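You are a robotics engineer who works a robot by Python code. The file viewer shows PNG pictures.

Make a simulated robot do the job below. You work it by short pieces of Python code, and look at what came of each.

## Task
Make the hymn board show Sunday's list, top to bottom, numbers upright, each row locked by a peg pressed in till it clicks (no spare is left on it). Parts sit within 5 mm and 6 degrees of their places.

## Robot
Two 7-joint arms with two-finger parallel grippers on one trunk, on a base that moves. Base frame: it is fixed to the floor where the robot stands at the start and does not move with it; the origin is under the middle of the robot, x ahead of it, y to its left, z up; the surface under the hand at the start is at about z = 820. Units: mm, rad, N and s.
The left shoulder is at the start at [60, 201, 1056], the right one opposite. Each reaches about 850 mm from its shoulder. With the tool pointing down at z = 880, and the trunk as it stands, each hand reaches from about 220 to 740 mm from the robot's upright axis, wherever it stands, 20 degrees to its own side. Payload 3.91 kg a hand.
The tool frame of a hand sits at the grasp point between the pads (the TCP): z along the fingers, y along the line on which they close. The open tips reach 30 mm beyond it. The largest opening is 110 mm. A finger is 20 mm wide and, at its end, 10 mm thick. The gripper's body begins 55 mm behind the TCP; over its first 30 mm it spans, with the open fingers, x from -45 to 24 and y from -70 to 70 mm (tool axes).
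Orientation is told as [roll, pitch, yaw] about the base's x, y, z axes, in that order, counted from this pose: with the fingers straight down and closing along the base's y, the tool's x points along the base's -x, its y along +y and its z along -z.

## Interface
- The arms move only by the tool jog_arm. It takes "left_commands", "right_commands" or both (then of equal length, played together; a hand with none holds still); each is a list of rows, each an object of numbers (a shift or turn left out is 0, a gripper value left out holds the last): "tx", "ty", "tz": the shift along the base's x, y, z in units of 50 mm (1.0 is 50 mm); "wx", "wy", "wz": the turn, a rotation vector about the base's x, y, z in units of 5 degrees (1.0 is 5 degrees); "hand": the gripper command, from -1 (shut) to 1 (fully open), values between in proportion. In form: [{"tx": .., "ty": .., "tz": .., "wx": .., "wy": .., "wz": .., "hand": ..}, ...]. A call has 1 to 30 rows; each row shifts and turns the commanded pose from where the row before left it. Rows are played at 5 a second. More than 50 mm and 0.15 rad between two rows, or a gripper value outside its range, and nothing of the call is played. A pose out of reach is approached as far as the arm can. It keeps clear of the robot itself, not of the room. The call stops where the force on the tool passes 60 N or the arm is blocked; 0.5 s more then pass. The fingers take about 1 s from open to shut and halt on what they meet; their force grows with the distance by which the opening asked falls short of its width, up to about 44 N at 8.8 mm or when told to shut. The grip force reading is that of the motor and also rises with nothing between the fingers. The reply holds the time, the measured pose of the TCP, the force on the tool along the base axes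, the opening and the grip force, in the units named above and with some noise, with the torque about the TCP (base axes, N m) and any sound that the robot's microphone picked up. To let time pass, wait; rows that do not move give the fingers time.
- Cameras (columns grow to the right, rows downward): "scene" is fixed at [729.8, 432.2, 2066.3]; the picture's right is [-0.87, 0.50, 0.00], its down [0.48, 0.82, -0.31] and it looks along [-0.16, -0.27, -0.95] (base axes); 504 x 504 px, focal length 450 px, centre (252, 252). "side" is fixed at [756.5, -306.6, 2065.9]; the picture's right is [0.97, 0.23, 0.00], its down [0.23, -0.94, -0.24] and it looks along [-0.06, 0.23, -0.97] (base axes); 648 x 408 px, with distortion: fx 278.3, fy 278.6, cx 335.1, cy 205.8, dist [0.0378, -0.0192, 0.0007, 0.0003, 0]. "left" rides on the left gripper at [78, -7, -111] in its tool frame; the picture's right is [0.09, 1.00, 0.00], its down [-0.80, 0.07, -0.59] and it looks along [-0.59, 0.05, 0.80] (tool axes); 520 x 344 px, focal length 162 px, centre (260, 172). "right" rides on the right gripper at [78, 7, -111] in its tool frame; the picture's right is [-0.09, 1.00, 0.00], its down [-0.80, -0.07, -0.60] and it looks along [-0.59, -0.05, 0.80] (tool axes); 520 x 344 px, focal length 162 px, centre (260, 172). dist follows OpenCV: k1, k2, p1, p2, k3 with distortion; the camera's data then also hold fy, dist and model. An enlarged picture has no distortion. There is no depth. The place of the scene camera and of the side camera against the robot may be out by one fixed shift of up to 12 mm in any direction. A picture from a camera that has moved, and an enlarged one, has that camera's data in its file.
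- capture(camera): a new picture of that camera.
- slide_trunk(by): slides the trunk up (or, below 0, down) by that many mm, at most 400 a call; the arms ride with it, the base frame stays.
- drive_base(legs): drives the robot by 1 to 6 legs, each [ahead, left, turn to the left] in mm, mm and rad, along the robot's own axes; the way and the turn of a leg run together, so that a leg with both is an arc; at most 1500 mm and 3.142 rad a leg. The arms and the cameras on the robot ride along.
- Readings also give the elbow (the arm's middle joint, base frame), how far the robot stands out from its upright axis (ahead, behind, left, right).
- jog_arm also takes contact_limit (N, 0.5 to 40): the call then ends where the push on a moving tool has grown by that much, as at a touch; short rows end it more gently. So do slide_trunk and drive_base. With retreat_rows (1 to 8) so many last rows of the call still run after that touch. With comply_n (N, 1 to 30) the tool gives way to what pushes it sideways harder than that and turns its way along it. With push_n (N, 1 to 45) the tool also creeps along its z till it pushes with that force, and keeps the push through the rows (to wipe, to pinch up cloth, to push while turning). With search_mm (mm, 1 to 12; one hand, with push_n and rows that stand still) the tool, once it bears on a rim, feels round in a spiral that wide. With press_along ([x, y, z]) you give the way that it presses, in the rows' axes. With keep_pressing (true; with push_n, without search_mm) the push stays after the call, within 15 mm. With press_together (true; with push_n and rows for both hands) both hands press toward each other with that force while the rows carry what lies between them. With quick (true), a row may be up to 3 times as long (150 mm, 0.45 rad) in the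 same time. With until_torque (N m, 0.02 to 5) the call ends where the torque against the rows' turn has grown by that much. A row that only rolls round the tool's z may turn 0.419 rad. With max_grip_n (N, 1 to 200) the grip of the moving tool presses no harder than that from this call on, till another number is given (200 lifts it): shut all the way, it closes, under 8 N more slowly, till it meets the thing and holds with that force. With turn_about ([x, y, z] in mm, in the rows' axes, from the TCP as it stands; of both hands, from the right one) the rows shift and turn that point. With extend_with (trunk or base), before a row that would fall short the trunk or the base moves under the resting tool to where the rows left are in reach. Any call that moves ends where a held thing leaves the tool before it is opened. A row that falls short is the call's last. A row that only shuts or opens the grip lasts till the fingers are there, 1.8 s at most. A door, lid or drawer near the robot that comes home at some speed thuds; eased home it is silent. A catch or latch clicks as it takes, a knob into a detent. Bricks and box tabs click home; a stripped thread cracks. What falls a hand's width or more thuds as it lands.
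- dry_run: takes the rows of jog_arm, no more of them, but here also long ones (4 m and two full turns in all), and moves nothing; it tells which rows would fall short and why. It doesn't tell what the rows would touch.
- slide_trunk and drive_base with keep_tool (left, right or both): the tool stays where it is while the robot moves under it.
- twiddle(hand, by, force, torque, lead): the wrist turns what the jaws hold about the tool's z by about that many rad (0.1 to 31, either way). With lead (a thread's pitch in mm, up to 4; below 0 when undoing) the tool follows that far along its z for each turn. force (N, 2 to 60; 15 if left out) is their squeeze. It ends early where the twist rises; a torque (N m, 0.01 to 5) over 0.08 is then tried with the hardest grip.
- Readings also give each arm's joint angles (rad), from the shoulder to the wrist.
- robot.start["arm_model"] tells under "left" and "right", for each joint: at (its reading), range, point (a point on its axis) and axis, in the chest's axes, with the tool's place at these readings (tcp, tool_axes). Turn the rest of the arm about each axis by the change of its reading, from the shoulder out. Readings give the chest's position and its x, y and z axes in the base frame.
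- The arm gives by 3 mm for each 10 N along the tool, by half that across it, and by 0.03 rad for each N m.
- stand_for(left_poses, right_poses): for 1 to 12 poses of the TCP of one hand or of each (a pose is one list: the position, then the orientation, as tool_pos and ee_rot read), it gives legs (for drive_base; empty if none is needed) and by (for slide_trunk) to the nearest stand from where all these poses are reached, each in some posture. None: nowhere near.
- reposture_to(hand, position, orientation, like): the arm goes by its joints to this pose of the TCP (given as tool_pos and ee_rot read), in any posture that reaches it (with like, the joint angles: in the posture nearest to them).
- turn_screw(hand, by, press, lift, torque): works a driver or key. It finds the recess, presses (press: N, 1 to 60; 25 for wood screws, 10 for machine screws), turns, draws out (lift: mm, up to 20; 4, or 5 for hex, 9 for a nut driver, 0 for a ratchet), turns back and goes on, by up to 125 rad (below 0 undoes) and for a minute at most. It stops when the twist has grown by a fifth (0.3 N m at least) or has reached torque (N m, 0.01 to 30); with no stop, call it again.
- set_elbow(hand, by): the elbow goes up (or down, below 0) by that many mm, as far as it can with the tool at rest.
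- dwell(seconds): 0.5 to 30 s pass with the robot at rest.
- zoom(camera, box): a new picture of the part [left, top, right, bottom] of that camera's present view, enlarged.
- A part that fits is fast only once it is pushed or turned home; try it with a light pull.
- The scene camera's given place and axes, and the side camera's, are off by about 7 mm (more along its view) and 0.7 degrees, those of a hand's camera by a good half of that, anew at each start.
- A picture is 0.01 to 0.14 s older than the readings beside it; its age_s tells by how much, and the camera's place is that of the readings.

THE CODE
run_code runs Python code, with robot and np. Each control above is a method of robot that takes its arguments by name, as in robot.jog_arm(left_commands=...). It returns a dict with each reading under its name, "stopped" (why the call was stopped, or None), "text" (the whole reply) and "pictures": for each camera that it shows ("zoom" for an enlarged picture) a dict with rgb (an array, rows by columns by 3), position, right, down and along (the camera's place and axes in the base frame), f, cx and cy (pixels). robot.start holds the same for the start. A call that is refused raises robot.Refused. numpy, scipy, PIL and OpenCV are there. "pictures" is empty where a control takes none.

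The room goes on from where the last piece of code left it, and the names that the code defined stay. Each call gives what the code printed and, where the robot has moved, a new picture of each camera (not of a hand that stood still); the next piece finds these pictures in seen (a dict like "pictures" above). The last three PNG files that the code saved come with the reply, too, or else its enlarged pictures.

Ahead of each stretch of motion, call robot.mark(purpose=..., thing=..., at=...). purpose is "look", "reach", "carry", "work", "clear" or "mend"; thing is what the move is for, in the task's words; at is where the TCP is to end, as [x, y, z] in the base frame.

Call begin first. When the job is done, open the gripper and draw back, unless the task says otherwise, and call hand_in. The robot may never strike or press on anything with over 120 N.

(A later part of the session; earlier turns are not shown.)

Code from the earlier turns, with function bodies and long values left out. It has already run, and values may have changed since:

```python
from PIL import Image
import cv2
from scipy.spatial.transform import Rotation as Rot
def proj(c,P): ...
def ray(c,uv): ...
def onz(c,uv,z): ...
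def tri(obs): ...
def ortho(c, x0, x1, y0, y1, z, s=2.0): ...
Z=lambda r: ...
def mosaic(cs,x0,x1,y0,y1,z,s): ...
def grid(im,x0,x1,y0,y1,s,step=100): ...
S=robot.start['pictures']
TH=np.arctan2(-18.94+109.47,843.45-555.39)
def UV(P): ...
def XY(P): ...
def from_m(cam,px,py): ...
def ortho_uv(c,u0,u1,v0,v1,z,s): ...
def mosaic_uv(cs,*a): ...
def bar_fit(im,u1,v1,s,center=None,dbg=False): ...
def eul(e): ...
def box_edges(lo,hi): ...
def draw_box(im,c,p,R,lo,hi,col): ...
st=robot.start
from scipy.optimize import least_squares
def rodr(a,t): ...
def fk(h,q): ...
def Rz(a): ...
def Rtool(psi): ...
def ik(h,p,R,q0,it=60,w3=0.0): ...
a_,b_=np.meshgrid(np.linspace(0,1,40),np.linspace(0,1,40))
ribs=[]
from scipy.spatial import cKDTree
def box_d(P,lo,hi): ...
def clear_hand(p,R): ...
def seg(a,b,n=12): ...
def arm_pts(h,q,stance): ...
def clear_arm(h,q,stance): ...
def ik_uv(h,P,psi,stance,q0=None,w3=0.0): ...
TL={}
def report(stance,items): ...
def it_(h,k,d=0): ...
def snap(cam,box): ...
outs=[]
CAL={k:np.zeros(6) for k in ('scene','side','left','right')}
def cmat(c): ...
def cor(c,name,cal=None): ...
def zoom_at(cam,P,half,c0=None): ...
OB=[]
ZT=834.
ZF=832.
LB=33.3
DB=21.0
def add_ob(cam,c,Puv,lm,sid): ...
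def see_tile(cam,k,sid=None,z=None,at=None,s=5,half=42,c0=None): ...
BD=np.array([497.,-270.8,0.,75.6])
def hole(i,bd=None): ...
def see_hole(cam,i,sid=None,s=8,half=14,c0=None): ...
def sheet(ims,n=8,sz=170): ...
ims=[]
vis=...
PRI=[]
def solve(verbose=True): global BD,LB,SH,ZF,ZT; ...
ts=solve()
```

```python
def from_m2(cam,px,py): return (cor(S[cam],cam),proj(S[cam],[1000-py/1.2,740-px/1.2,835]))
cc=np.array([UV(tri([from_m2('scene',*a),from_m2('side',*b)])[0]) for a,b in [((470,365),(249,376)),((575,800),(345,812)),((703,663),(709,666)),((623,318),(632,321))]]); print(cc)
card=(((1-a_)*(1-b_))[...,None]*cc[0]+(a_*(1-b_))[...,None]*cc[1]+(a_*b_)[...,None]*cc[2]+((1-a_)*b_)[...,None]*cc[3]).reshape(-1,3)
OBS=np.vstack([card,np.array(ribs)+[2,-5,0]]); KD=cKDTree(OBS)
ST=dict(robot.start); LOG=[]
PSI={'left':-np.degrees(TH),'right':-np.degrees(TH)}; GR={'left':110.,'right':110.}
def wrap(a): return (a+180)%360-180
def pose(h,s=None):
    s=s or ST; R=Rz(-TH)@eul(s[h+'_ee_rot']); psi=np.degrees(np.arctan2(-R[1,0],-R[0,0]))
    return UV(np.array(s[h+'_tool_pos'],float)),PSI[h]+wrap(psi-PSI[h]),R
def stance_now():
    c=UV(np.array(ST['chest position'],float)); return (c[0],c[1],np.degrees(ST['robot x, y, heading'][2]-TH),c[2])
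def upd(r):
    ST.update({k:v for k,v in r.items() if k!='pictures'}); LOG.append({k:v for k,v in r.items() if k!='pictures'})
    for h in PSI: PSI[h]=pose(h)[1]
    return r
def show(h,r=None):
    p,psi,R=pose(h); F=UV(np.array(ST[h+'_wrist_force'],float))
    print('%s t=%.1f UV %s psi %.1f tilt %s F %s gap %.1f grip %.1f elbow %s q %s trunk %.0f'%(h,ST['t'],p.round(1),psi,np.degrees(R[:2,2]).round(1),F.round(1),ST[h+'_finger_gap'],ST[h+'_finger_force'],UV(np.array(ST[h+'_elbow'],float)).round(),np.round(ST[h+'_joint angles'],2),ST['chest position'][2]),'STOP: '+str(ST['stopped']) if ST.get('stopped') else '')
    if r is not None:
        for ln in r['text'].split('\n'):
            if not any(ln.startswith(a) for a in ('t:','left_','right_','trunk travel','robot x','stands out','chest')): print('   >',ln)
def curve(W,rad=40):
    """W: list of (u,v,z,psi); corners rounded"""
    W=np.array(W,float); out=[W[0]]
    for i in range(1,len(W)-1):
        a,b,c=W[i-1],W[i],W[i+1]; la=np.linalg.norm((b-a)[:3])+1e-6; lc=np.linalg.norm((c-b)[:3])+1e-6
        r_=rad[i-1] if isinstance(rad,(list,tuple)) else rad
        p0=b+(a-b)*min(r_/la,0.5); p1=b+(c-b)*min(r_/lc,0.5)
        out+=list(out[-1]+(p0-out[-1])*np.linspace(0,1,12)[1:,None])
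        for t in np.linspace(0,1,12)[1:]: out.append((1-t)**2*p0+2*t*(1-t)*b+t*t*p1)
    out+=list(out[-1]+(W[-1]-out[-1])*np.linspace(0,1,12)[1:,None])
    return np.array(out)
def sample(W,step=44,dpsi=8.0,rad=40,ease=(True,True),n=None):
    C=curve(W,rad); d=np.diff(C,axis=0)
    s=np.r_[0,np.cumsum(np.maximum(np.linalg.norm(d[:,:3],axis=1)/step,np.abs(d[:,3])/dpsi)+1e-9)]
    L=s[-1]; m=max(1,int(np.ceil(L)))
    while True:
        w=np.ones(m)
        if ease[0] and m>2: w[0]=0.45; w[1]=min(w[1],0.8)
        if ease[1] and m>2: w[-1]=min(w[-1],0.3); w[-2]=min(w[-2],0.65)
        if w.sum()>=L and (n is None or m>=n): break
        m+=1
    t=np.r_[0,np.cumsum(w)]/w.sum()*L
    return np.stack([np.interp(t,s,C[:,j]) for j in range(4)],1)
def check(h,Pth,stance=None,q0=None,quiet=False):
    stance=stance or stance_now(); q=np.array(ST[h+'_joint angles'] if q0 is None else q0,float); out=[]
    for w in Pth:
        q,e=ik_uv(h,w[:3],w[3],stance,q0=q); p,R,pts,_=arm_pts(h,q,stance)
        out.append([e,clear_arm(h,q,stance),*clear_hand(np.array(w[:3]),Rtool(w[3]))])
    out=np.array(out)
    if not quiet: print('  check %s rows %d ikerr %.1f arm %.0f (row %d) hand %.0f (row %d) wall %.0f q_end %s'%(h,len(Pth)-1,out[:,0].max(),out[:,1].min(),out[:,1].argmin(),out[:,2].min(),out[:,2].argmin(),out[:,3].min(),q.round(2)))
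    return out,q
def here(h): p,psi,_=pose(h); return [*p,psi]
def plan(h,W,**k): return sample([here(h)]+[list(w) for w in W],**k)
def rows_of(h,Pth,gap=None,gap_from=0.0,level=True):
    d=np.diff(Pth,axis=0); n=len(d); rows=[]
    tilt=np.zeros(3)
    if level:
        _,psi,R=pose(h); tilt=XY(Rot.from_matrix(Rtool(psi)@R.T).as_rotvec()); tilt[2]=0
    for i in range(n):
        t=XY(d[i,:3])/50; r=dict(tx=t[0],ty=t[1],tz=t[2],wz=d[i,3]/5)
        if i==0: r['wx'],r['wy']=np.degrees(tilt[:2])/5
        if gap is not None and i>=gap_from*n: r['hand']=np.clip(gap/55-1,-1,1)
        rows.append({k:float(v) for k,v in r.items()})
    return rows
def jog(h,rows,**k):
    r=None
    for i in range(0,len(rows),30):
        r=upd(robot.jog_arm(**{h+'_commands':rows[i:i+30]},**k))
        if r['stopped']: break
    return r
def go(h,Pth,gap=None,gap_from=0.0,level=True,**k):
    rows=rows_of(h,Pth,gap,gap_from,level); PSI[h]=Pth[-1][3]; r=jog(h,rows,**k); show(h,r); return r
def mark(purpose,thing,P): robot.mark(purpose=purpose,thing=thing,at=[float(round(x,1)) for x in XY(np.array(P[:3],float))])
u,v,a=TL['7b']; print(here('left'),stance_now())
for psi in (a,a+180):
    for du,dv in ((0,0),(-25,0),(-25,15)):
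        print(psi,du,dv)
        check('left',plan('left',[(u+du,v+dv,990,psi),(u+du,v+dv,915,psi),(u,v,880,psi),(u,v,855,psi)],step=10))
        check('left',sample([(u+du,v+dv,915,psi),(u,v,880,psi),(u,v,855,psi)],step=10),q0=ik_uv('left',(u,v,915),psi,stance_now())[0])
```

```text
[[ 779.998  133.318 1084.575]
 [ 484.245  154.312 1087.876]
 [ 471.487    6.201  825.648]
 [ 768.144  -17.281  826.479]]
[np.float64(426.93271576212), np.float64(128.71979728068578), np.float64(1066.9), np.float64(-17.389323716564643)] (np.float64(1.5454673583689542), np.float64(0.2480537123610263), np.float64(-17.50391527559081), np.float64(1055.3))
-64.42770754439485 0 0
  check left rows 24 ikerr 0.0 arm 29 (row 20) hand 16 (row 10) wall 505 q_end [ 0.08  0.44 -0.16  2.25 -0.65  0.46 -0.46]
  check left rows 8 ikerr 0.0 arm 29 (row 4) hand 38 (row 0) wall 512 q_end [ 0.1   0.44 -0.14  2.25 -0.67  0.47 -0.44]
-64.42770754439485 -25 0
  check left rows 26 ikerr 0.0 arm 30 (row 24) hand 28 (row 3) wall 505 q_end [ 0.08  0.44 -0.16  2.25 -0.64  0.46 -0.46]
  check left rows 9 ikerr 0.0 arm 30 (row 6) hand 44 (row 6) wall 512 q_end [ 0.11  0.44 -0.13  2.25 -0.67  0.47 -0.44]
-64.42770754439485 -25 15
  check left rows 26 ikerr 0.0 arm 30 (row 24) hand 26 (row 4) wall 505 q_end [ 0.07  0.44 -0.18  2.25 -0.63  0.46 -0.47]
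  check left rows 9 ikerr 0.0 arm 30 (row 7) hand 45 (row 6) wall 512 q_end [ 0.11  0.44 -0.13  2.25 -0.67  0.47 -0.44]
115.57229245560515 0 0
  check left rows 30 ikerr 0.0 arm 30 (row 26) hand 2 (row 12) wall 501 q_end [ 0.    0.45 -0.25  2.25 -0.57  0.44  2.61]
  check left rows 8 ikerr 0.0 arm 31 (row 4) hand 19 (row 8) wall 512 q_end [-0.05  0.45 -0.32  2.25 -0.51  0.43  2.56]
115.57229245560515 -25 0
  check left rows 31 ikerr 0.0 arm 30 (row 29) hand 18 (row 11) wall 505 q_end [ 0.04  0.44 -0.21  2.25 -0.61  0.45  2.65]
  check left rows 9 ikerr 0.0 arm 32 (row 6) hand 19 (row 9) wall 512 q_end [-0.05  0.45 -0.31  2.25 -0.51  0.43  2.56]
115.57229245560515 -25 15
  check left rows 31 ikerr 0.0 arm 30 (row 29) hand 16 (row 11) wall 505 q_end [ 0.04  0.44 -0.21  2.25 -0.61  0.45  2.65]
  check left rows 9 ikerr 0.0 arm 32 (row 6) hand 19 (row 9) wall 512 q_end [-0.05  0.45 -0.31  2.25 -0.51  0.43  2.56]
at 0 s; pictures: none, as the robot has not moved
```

```python
u,v,a=TL['7b']
P_=plan('left',[(u-28,v-5,1010,a+12),(u-22,v,950,a),(u-8,v,915,a)])
check('left',P_)
mark('reach','number 7',(u,v,855))
r=go('left',P_,gap=68)
print(r['text']); print(r['pictures'].keys())
ims=[]
c0=robot.capture(camera='left')['pictures']['left']
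for k in ('7b','0','3a'):
    res,im=see_tile('left',k,sid='L1' if k=='7b' else None,c0=c0); print(k,res,TL[k]); ims.append(im)
sheet(ims,3,350).save('s.png')
```

```text
check left rows 9 ikerr 0.0 arm 43 (row 9) hand 31 (row 2) wall 505 q_end [ 0.05  0.23 -0.1   2.25 -0.53  0.68 -0.55]
left t=2.8 UV [390.4 154.2 916.7] psi -64.3 tilt [-0.1 -0. ] F [-0.  -1.   0.3] gap 67.3 grip 0.0 elbow [ 223.  261. 1360.] q [ 0.05  0.22 -0.1   2.25 -0.52  0.68 -0.55] trunk 1055 
   > left joints allow a turn about the tool's z of: [2.618, -5.236]
t: 2.8
left_tool_pos: [326.2, 264.2, 916.7]
left_ee_rot: [-0.001, 0.0, -0.818]
left_wrist_force: [0.3, -1.0, 0.3]
left_wrist_torque: [0.0, 0.0, -0.01]
left_finger_gap: 67.3
left_finger_force: 0.0
left_joint angles: [0.047, 0.223, -0.098, 2.253, -0.525, 0.684, -0.548]
left_elbow: [134.2, 315.6, 1360.1]
right_tool_pos: [444.1, -19.6, 1097.2]
right_ee_rot: [-0.001, 0.002, -0.001]
right_wrist_force: [-0.6, 0.1, -0.5]
right_wrist_torque: [-0.02, -0.01, -0.01]
right_finger_gap: 109.8
right_finger_force: 0.1
right_joint angles: [-0.654, 0.539, -0.099, 1.429, -0.248, 1.374, 0.637]
right_elbow: [198.5, -202.7, 1363.7]
left joints allow a turn about the tool's z of: [2.618, -5.236]
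trunk travel left (down, up): [-500.0, 90.0]
robot x, y, heading: [1.5, -0.3, -0.001]
stands out: [498.0, 287.0, 384.0, 298.0]
chest position: [1.4, 0.8, 1055.3]
chest axes: [[1.0, 0.0, -0.0015], [0.0, 1.0, -0.0006], [0.0015, 0.0006, 1.0]]
dict_keys([])
7b [398.26  156.014 -64.333  33.859   4.882] [398.552 155.714 -64.428]
0 None [397.714  16.256 115.112]
3a None [ 415.067 -482.011  155.885]
at 3 s; pictures: scene, left, side, s.png
```

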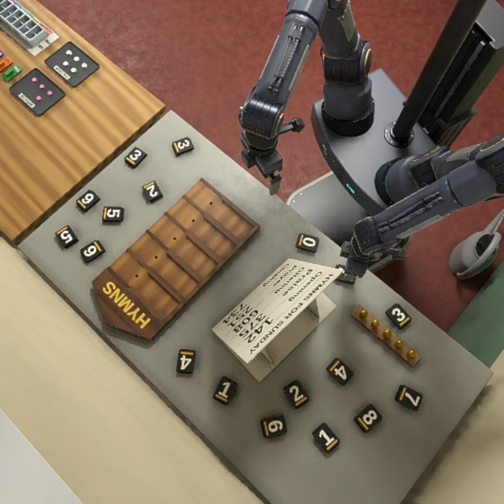

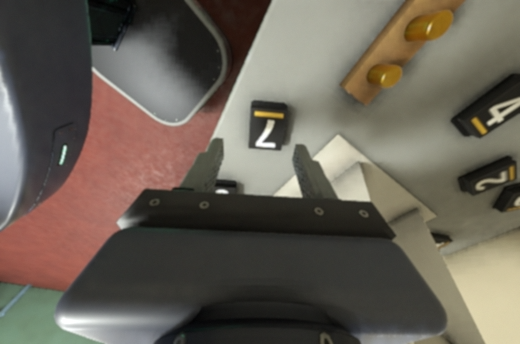

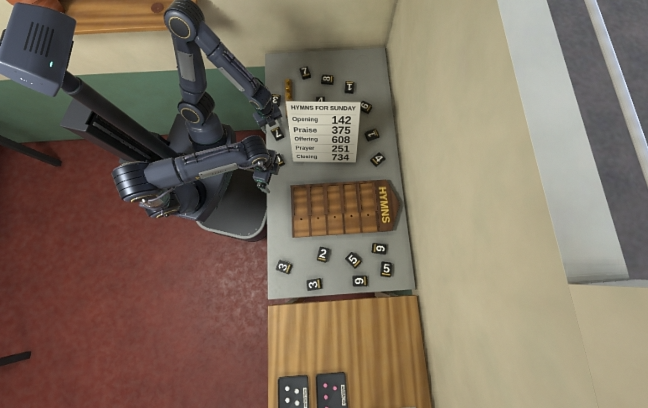

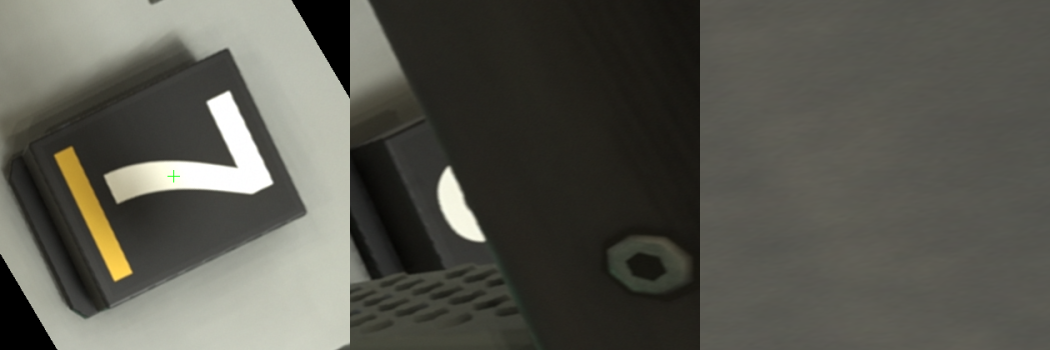

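```python
for k in ('4b','2L'):
    res,im=see_tile('left',k,sid='L1',c0=c0); print(k,res,TL[k])
ts=solve(); print(TL['7b'],ts['7b'])
def tile_view(cam,T,z,c=None,s=9,half=42):
    """plan view in the tile's own axes"""
    c=c or zoom_at(cam,[T[0],T[1],z],36); cc_=cor(c,cam); a=np.radians(T[2]); d=np.array([np.cos(a),np.sin(a)]); l=np.array([-d[1],d[0]])
    g=half-(np.arange(int(2*half*s))+0.5)/s; A,Bq=np.meshgrid(g,g,indexing='ij')
    P=np.concatenate([T[:2]+A[...,None]*d+Bq[...,None]*l,np.full(A.shape+(1,),z)],-1)
    uv=proj(cc_,XY(P)).astype(np.float32)-0.5
    im=cv2.remap(np.ascontiguousarray(c['rgb']),uv[...,0],uv[...,1],cv2.INTER_CUBIC)
    im=(255*(im/255.)**0.55).astype(np.uint8)
    for t in range(-40,41,10):
        r_=int((half-t)*s); cv2.line(im,(0,r_),(14,r_),(0,255,255),1); cv2.line(im,(r_,0),(r_,14),(0,255,255),1); cv2.putText(im,str(t),(16,r_+4),0,0.4,(0,255,255),1)
    cp=UV(cc_['position']); print('cam in tile axes',((cp[:2]-T[:2])@d).round(1),((cp[:2]-T[:2])@l).round(1),(cp[2]-z).round(1))
    return im
Image.fromarray(np.hstack([tile_view('left',TL['7b'],ZT),tile_view('side',TL['3b'],ZT)])).save('t1.png')
```

```text
4b [618.346 315.992  88.226  33.818   4.713] [617.79  314.519  88.17 ]
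2L [ 740.469  266.109 -105.352   33.971    4.711] [ 739.655  265.261 -105.422]
scene [ 3.5 -1.5  1.9] [ 0.04 -0.3   0.24] sd [2.2 2.4 4.1] rms mm 0.04
side [-2.  -4.7 -4.6] [-0.35  0.32 -0.32] sd [3.1 2.5 4.6] rms mm 0.20
left [ 0.4  0.3 -0.7] [-0.3   0.08  0.13] sd [0.9 1.5 1.7] rms mm 0.08
right [2.4 0.2 1.9] [-0.11  0.25  0.3 ] sd [1.6 1.8 1.9] rms mm 0.03
board [ 499.68 -275.1     0.07   75.49] [1.72 1.89 0.21 0.31] ZT 837.4+-2.5 ZF 837.9 LB 33.25
[399.134 156.74  -64.375] [0.864 0.849 0.401]
cam in tile axes -79.9 -15.3 191.2
cam in tile axes -89.6 -37.4 1234.1
at 3 s; pictures: t1.png
```

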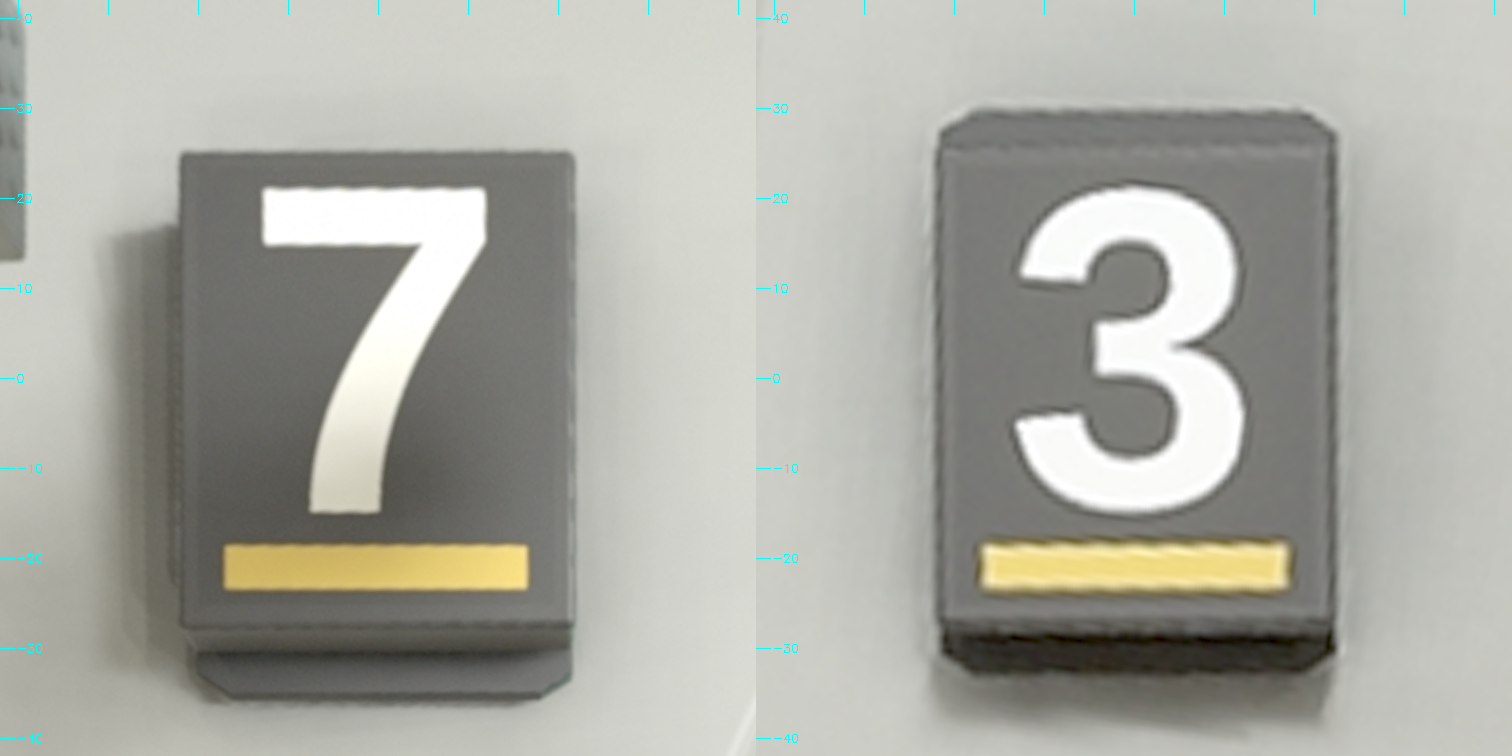

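```python
DB=19.85
ts=solve(False); print(TL['7b'])
u,v,a=TL['7b']
P_=plan('left',[(u,v,885,a),(u,v,855.5,a)],step=25,rad=15)
check('left',P_)
r=go('left',P_)
c0=robot.capture(camera='left')['pictures']['left']
res,im=see_tile('left','7b',sid='L2',c0=c0); print(res)
print(see_tile('left','4b',sid='L2',c0=c0)[0])
ts=solve(); print(TL['7b'],ts['7b'])
c=snap('left',[205,125,315,198])
Image.fromarray(cv2.resize(c['rgb'],None,fx=2,fy=2,interpolation=cv2.INTER_CUBIC)).save('t1.png')
```

```text
[398.637 157.777 -64.375]
  check left rows 5 ikerr 0.0 arm 30 (row 3) hand 41 (row 0) wall 511 q_end [ 0.08  0.44 -0.17  2.25 -0.64  0.46 -0.48]
left t=4.2 UV [397.6 158.5 855.2] psi -64.3 tilt [-0.2 -0.1] F [ 0.  -0.2  0.4] gap 67.3 grip 0.1 elbow [ 284.  242. 1340.] q [ 0.08  0.43 -0.17  2.26 -0.63  0.46 -0.48] trunk 1055 
   > left joints allow a turn about the tool's z of: [2.967, -5.236]
[398.204 159.317 -64.397  33.194   4.77 ]
None
scene [ 3.  -0.7  0.3] [ 0.04 -0.3   0.24] sd [2.1 2.4 3.6] rms mm 0.03
side [-1.1 -4.5 -5.9] [-0.35  0.32 -0.32] sd [3.1 2.3 4. ] rms mm 0.21
left [ 0.9  0.7 -0.2] [-0.25  0.08  0.13] sd [0.8 1.5 1.7] rms mm 0.08
right [2.6 0.4 2.3] [-0.12  0.25  0.3 ] sd [1.6 1.8 1.8] rms mm 0.03
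board [ 500.42 -275.3     0.07   75.61] [1.69 1.62 0.21 0.26] ZT 836.7+-2.3 ZF 837.1 LB 33.32
[399.2   158.275 -64.382] [0.757 0.799 0.312]
at 4 s; pictures: scene, left, side, t1.png
```

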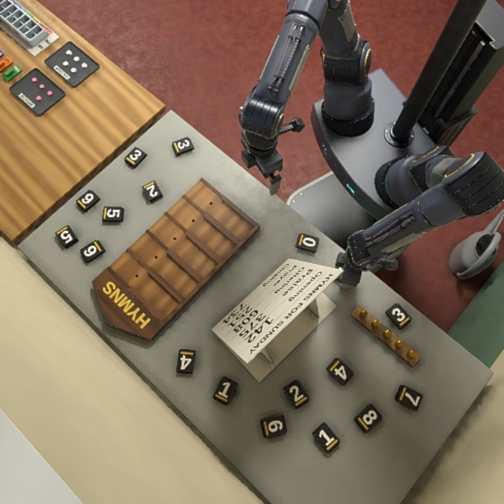

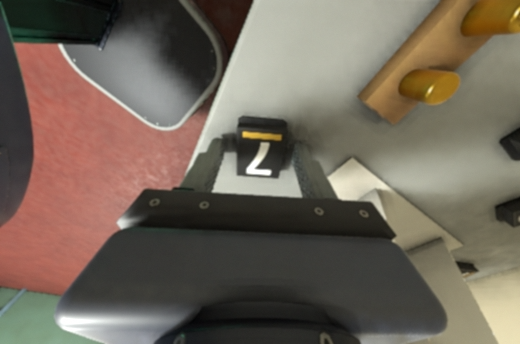

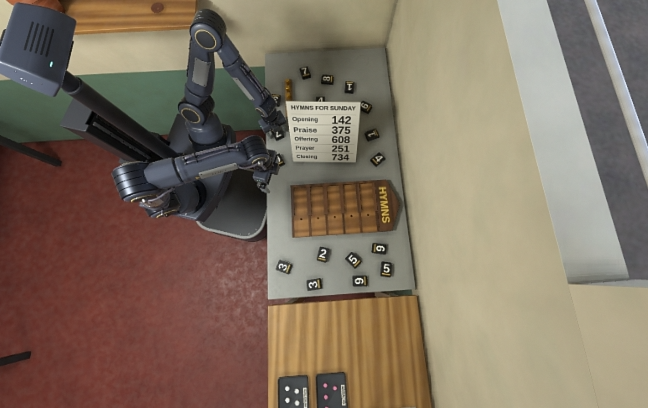

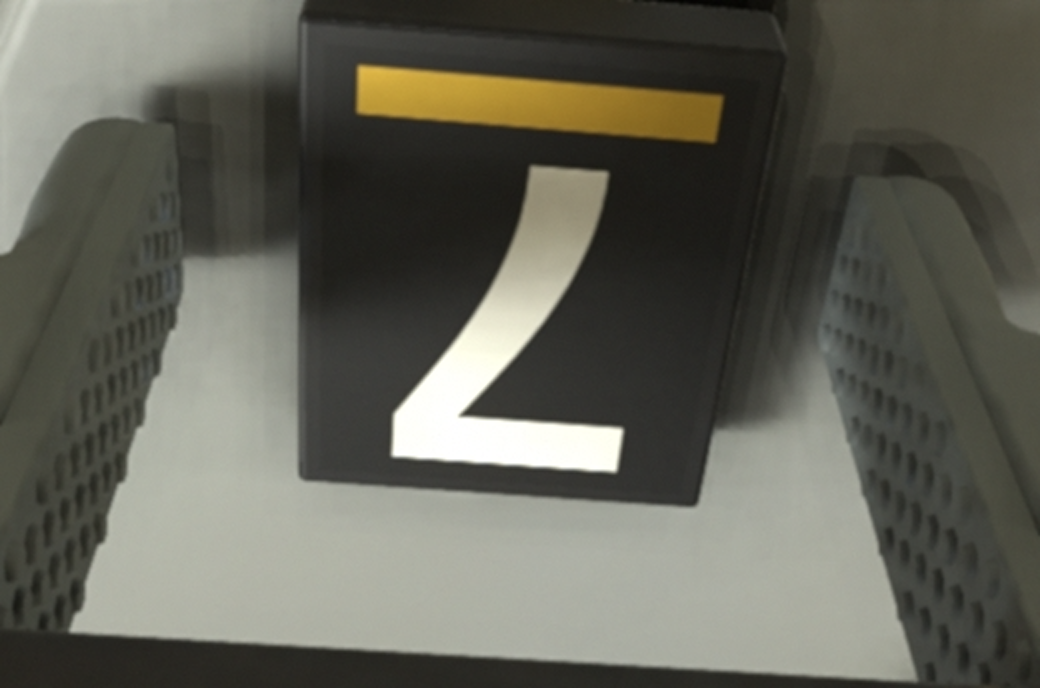

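```python
def grip(h,gap=0,n=1,**k):
    r=upd(robot.jog_arm(**{h+'_commands':[{'hand':float(np.clip(gap/55-1,-1,1))}]*n},**k)); show(h,r); return r
r=grip('left')
def in_hand(h,zrel,ret_im=False):
    """tile pose relative to the hand: (ahead, left, angle), bar size; zrel = tile top below the TCP"""
    p,psi,R=pose(h); c0=robot.capture(camera=h)['pictures'][h]
    top=p+R[:,2]*zrel
    res,im=see_tile(h,None,z=top[2],at=top[:2],c0=c0,s=7)
    if res is None: return None
    a=np.radians(psi); d=np.array([np.cos(a),np.sin(a)]); l=np.array([-d[1],d[0]]); e=res[:2]-top[:2]
    o=np.array([e@d,e@l,wrap(res[2]-psi),res[3],res[4]])
    return (o,im) if ret_im else o
ZREL={'left':pose('left')[0][2]-ZT}
print(ZREL,in_hand('left',ZREL['left']))
u,v,a=TL['3a']
P_=plan('right',[(u-10,v,980,a),(u,v,855,a)])
check('right',P_)
print(robot.dry_run(right_commands=rows_of('right',P_))['text'])
```

```text
left t=5.6 UV [397.8 158.  856.3] psi -64.4 tilt [-0.   0.2] F [ 0.3 -0.1  0.3] gap 43.7 grip 43.8 elbow [ 288.  242. 1343.] q [ 0.07  0.43 -0.18  2.26 -0.64  0.46 -0.47] trunk 1055 
   > left joints allow a turn about the tool's z of: [2.967, -5.236]
{'left': np.float64(19.604816874122776)} [-0.2   -0.457  0.301 33.3    4.721]
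  check right rows 26 ikerr 0.0 arm 266 (row 0) hand 181 (row 0) wall 467 q_end [ 0.4   0.83  0.25  1.39 -0.65  0.96 -2.88]
every row is in reach
at 6 s; pictures: scene, left, side, 149_zoom.png
```

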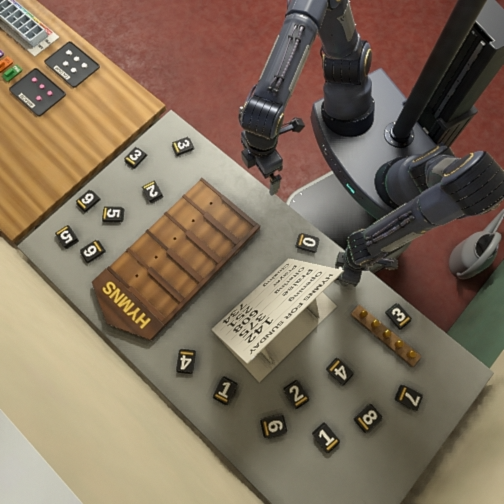

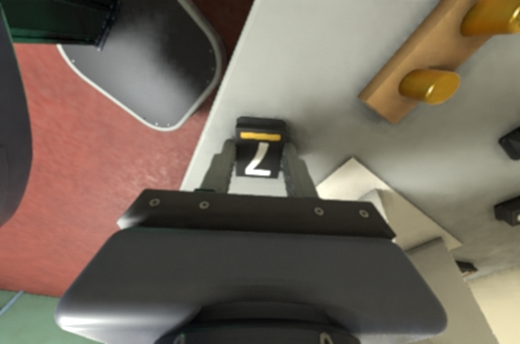

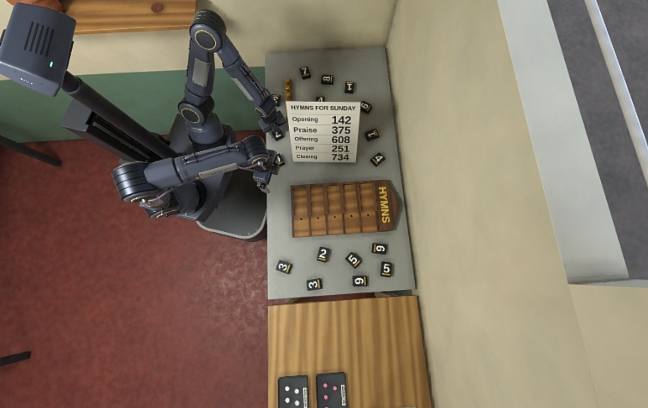

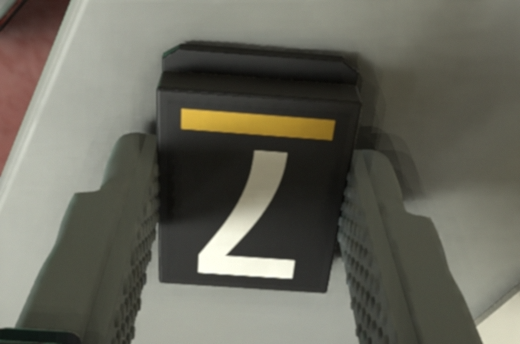

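```python
def spheres(h,q,stance):
    p,R,pts,axs=arm_pts(h,q,stance); P=[];r=[]
    for s_,rr in ((seg(pts[1],pts[3],8),55),(seg(pts[3],pts[5],10),45),(seg(pts[5],p-R[:,2]*90,5),48),(seg(p+R@[0,-50,-80],p+R@[0,50,-80],5),35),(seg(p+R@[40,0,-115],p+R@[82,0,-115],2),22),(seg(p+R@[0,-35,0],p+R@[0,35,0],3),28)):
        P+=list(s_); r+=[rr]*len(s_)
    return np.array(P),np.array(r)
def arms_gap(PL,PR,stance=None):
    stance=stance or stance_now(); q={h:np.array(ST[h+'_joint angles'],float) for h in PSI}; out=[]
    for i in range(max(len(PL),len(PR))):
        sp={}
        for h,Pp in (('left',PL),('right',PR)):
            w=Pp[min(i,len(Pp)-1)]; q[h],_=ik_uv(h,w[:3],w[3],stance,q0=q[h]); sp[h]=spheres(h,q[h],stance)
        (a,ra),(b,rb)=sp['left'],sp['right']
        out.append((np.linalg.norm(a[:,None]-b[None],axis=2)-ra[:,None]-rb[None]).min())
    print('  arms gap %.0f (row %d), end %.0f'%(min(out),int(np.argmin(out)),out[-1])); return min(out)
def delay(P,n): return np.vstack([np.repeat(P[:1],n,0),P]) if n else P
def go2(PL,PR,gl=None,gr=None,gl_from=0.0,gr_from=0.0,**k):
    a=rows_of('left',PL,gl,gl_from); b=rows_of('right',PR,gr,gr_from); n=max(len(a),len(b))
    a+=[{'tx':0.0}]*(n-len(a)); b+=[{'tx':0.0}]*(n-len(b))
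    PSI['left']=PL[-1][3]; PSI['right']=PR[-1][3]
    for i in range(0,n,30):
        r=upd(robot.jog_arm(left_commands=a[i:i+30],right_commands=b[i:i+30],**k))
        if r['stopped']: break
    show('left'); show('right',r); return r
p=here('left'); hu,hv=hole(5)
PL=plan('left',[(p[0]-8,p[1],925,p[3]),(375,20,935,-55),(410,-150,935,-20),(hu,hv-22,925,0),(hu,hv-22,895,0)],step=34,rad=[35,60,60,25])
u,v,a=TL['3a']
PR=plan('right',[(400,-480,1060,90),(u-15,v-45,985,a)])
check('left',PL);check('right',PR);arms_gap(PL,PR)
```

```text
check left rows 19 ikerr 0.0 arm 32 (row 0) hand 23 (row 4) wall 438 q_end [-0.61  1.35 -0.09  0.72 -0.21  1.28  0.97]
  check right rows 24 ikerr 0.4 arm 266 (row 0) hand 181 (row 0) wall 482 q_end [ 0.55  0.67  0.53  1.23 -0.69  1.32 -2.97]
  arms gap 94 (row 17), end 106
at 6 s; pictures: none, as the robot has not moved
```

```python
PL=plan('left',[(p[0]-22,p[1],915,p[3]),(350,20,925,-55),(400,-150,930,-20),(hu,hv-22,925,0),(hu,hv-22,895,0)],step=30,rad=[35,60,60,25])
check('left',PL);arms_gap(PL,PR)
mark('carry','number 7',(hu,hv-22,872))
r=go2(PL,PR,gr=68)
c0=robot.capture(camera='left')['pictures']['left']
ims=[]
for i in (5,4):
    res,im=see_hole('left',i,sid='L3',c0=c0); print(i,res,hole(i)); ims.append(im)
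for k in ('2R','3a','3b'):
    res,im=see_tile('left',k,c0=c0); print(k,res,TL[k]); ims.append(im)
c0=robot.capture(camera='right')['pictures']['right']
for k in ('3a','2R','3b'):
    res,im=see_tile('right',k,c0=c0); print(k,res,TL[k]); ims.append(im)
for i in (5,4):
    res,im=see_hole('right',i,c0=c0); print(i,res,hole(i)); ims.append(im)
sheet(ims,5,200).save('s.png')
print(in_hand('left',ZREL['left']))
c=snap('left',[190,70,330,200])
Image.fromarray(cv2.resize(c['rgb'],None,fx=2,fy=2,interpolation=cv2.INTER_CUBIC)).save('t1.png')
```

```text
check left rows 21 ikerr 0.0 arm 32 (row 0) hand 41 (row 4) wall 438 q_end [-0.61  1.35 -0.09  0.72 -0.21  1.28  0.97]
  arms gap 95 (row 19), end 106
left t=11.5 UV [ 501.  -297.2  892.9] psi -0.4 tilt [0.4 0.2] F [ 1.  -0.5 -0.3] gap 43.7 grip 44.2 elbow [ 329.  -49. 1197.] q [-0.62  1.33 -0.1   0.75 -0.21  1.25  0.96] trunk 1056 
right t=11.5 UV [ 400.5 -525.3  986.1] psi 155.9 tilt [-0.2  0.2] F [0.4 0.1 0.3] gap 68.2 grip 0.2 elbow [ 112. -438. 1278.] q [ 0.49  0.64  0.41  1.24 -0.61  1.3  -3.01] trunk 1056 
   > left joints allow a turn about the tool's z of: [4.189, -2.269]
   > right joints allow a turn about the tool's z of: [6.283, 0.0]
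5 None [ 500.416 -275.3  ]
4 [ 574.795 -277.673    8.991    0.061] [ 576.028 -275.21 ]
2R [ 587.61  -439.033   72.094   33.463    4.77 ] [ 589.071 -437.944   72.122]
3a [ 416.58  -481.311  155.97    33.351    4.764] [ 417.104 -480.153  155.89 ]
3b [ 542.554 -561.957 -175.003   33.389    4.748] [ 543.979 -561.287 -174.986]
3a [ 413.026 -482.827  155.895   33.486    4.629] [ 417.104 -480.153  155.89 ]
2R None [ 589.071 -437.944   72.122]
3b None [ 543.979 -561.287 -174.986]
5 None [ 500.416 -275.3  ]
4 [ 572.422 -278.002    9.096    0.068] [ 576.028 -275.21 ]
[ 2.185 -0.442  0.155 33.782  4.808]
at 12 s; pictures: scene, right, left, side, s.png, t1.png
```

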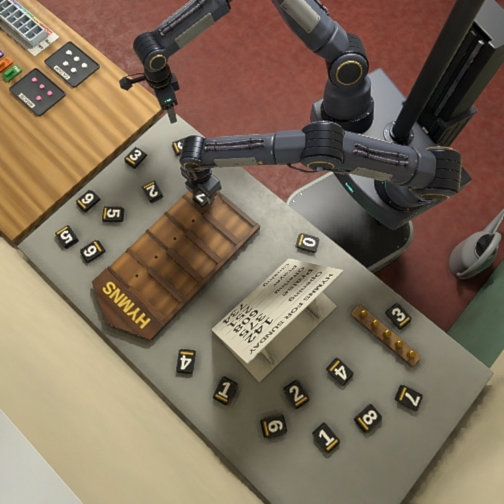

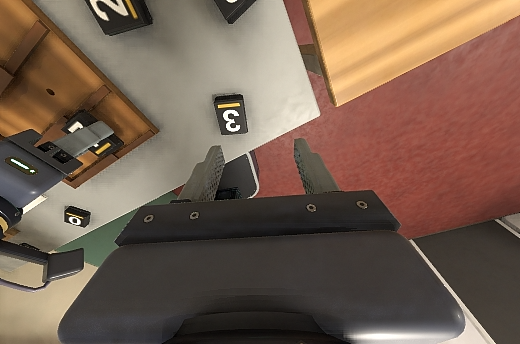

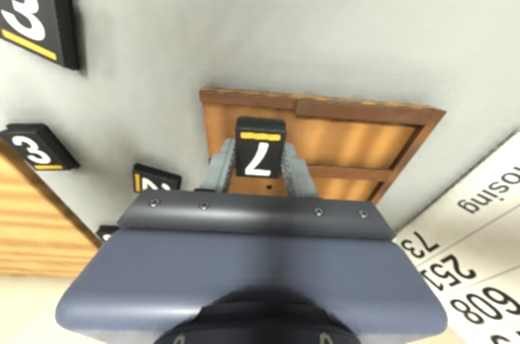

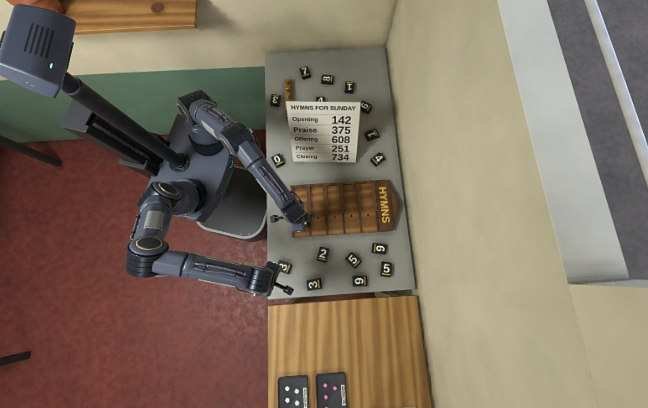

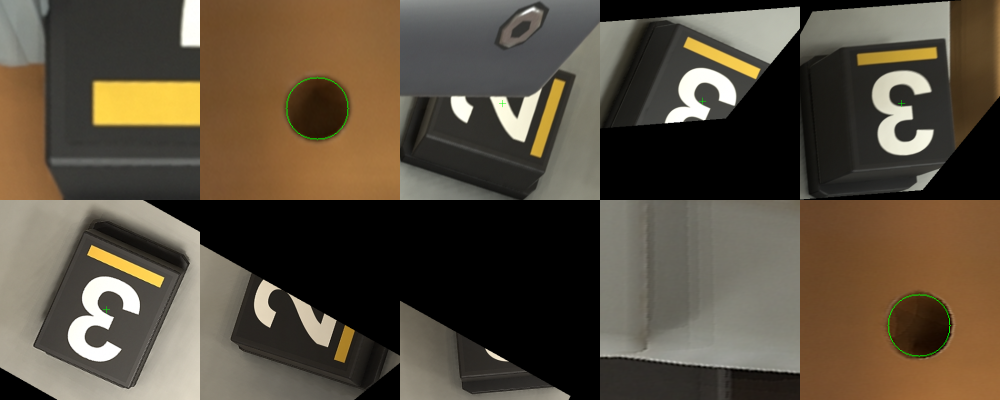

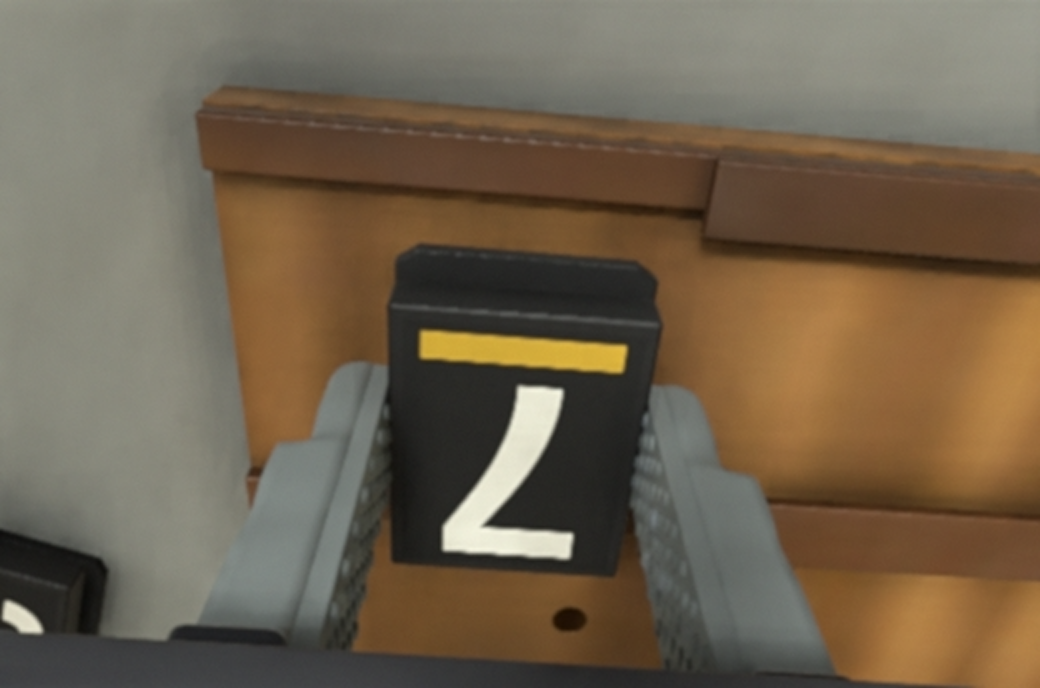

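```python
for h in ('left','right'):
    c0=robot.capture(camera=h)['pictures'][h]
    p=np.array(ST[h+'_tool_pos']);R=eul(ST[h+'_ee_rot'])
    print(h,c0['position'],seen[h]['position'],c0['age_s'],R.T@(c0['position']-p),R.T@c0['along'],R.T@c0['right'])
MOUNT={}
for h,sg in (('left',1),('right',-1)):
    c=S[h]; p=np.array(st[h+'_tool_pos']);R=eul(st[h+'_ee_rot'])
    MOUNT[h]=(R.T@(c['position']-p),R.T@cmat(c))
# the two mounts mirror each other: average them
Mi=np.diag([1.,-1,1]); Fx=np.diag([-1.,1,1])
pm=(MOUNT['left'][0]+Mi@MOUNT['right'][0])/2; Mm=(MOUNT['left'][1]+Mi@MOUNT['right'][1]@Fx)/2; u_,_,vt=np.linalg.svd(Mm); Mm=u_@vt
print(pm,Mm.T)
pm=np.array([78.,-7.3,-111.4])
MOUNT={'left':(pm,Mm),'right':(Mi@pm,Mi@Mm@Fx)}
def cam_pose(h,c0=None):
    c0=c0 or robot.capture(camera=h)['pictures'][h]
    R=cmat(c0)@MOUNT[h][1].T; p=c0['position']-R@MOUNT[h][0]; R=Rz(-TH)@R
    psi=np.degrees(np.arctan2(-R[1,0],-R[0,0]))
    return UV(p),PSI[h]+wrap(psi-PSI[h]),R
for h in PSI: print(cam_pose(h)[:2],np.degrees(cam_pose(h)[2][:2,2]),pose(h)[:2])
c0=robot.capture(camera='left')['pictures']['left']
for k in ('2R','3a','3b'): see_tile('left',k,sid='L3',c0=c0)
c0=robot.capture(camera='right')['pictures']['right']
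see_tile('right','3a',sid='R1',c0=c0); print(see_tile('right','0',sid='R1',c0=c0)[0]); see_hole('right',4,sid='R1',c0=c0)
ts=solve(); print({k:v.round(2) for k,v in SH.items()})
```

```text
left [ 493.7 -163.6 1004.3] [ 493.7 -163.6 1004.3] 0.097 [  78.176   -7.074 -111.979] [-0.594  0.049  0.803] [0.087 0.996 0.003]
right [ 617.5 -396.  1097.8] [ 617.5 -396.  1097.8] 0.092 [  78.539    5.592 -112.106] [-0.592 -0.052  0.804] [-0.089  0.996 -0.001]
[  77.881   -7.478 -111.591] [[ 0.087  0.996 -0.001]
 [-0.801  0.069 -0.595]
 [-0.593  0.053  0.804]]
(array([ 500.888, -297.45 ,  893.529]), np.float64(-0.44981487135049747)) [ 0.461 -0.023] (array([ 500.951, -297.164,  892.9  ]), np.float64(-0.4297729806922632))
(array([ 401.774, -524.131,  986.724]), np.float64(155.82544504019862)) [-0.217  0.096] (array([ 400.516, -525.349,  986.1  ]), np.float64(155.93040931050936))
[395.859  12.835 114.932  33.137   4.688]
scene [ 1.3 -1.5 -4.2] [ 0.02 -0.24  0.41] sd [1.8 2.1 2.2] rms mm 0.03
side [ -2.2  -2.2 -11. ] [-0.35  0.36 -0.14] sd [2.1 1.7 2.3] rms mm 0.22
left [ 1.4 -0.1 -1.1] [-0.3  -0.05  0.25] sd [0.5 1.3 1.6] rms mm 0.07
right [ 1.8 -1.3  1.2] [-0.23  0.14  0.43] sd [0.8 1.4 1.6] rms mm 0.06
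board [ 499.3  -277.05   -0.12   75.95] [0.39 0.41 0.09 0.11] ZT 835.5+-2.0 ZF 836.0 LB 33.51
{'L1': array([ 0.1 , -0.5 ,  0.13,  0.  , -0.  ,  0.  ]), 'L2': array([-0.22,  0.22,  0.22, -0.  , -0.  , -0.  ]), 'L3': array([ 0.16,  0.05, -0.25, -0.  ,  0.  , -0.  ]), 'R1': array([ 0.  , -0.12,  0.01,  0.  ,  0.  , -0.  ]), 'left0': array([-0.01,  0.16, -0.11, -0.  ,  0.  ,  0.  ]), 'right0': array([ 0.03,  0.09,  0.  , -0.  , -0.  ,  0.  ])}
at 12 s; pictures: 180_zoom.png, 181_zoom.png, 182_zoom.png
```

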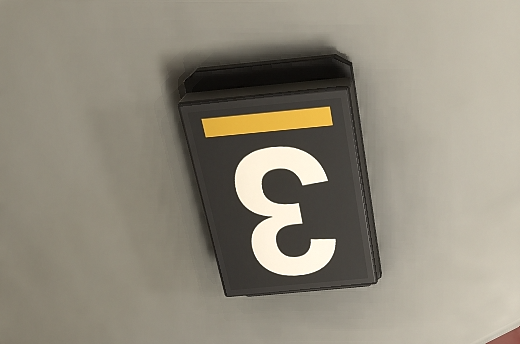

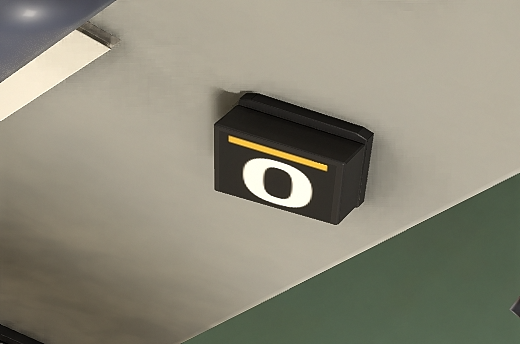

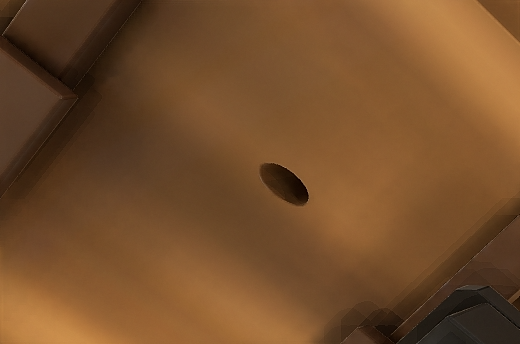

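```python
def held(h,zrel=20.,ret_im=False):
    """held tile: top centre in UV (3), angle; and the same in the hand (ahead,left,below,angle)"""
    c0=robot.capture(camera=h)['pictures'][h]; p,psi,R=cam_pose(h,c0); cp=UV(cor(c0,h)['position'])
    top=p+R[:,2]*zrel
    res,im=see_tile(h,None,z=top[2],at=top[:2],c0=c0,s=7)
    if res is None: return None,None
    P=np.r_[res[:2],top[2]]; P=cp+(P-cp)*LB/res[3]
    L=R.T@(P-p)
    return np.r_[P,res[2]],np.array([-L[0],L[1],L[2],wrap(res[2]-psi)])
print(held('left'))
def plan_view(h,u0,u1,v0,v1,z,s=6,c0=None,step=10):
    c0=c0 or robot.capture(camera=h)['pictures'][h]
    cs=[]
    nu=max(1,int(np.ceil((u1-u0)/70))); nv=max(1,int(np.ceil((v1-v0)/70)))
    for i in range(nu):
        for j in range(nv):
            c=zoom_at(h,[u0+(i+.5)*(u1-u0)/nu,v0+(j+.5)*(v1-v0)/nv,z],38,c0)
            if c is not None: cs.append(cor(c,h))
    im=mosaic_uv(cs,u0,u1,v0,v1,z,s)
    for x in range(int(np.ceil(u0/step))*step,int(u1)+1,step):
        r=int((u1-x)*s); cv2.line(im,(0,r),(10,r),(0,255,255),1); cv2.putText(im,str(x),(12,r+4),0,0.38,(0,255,255),1)
    for y in range(int(np.ceil(v0/step))*step,int(v1)+1,step):
        cc_=int((v1-y)*s); cv2.line(im,(cc_,0),(cc_,8),(0,255,255),1); cv2.putText(im,str(y),(cc_-18,20),0,0.35,(0,255,255),1)
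    return im
Image.fromarray(plan_view('left',440,560,-370,-110,ZF+5,5)).save('t1.png')
B=(440,560,-370,-110)
def fixed_view(cam,*B,z,s=5): return plan_view(cam,*B,z,s)
Image.fromarray(fixed_view('scene',600,720,-370,-110,z=ZF+5)).save('t2.png')
Image.fromarray(fixed_view('side',600,720,-370,-110,z=ZF+5)).save('t3.png')
print(hole(5),hole(3))
```

```text
(array([ 501.399, -297.443,  874.641,   -0.441]), array([ 0.359,  0.018, 18.892,  0.009]))
[ 499.303 -277.049] [ 651.202 -277.356]
at 12 s; pictures: t1.png, t2.png, t3.png
```

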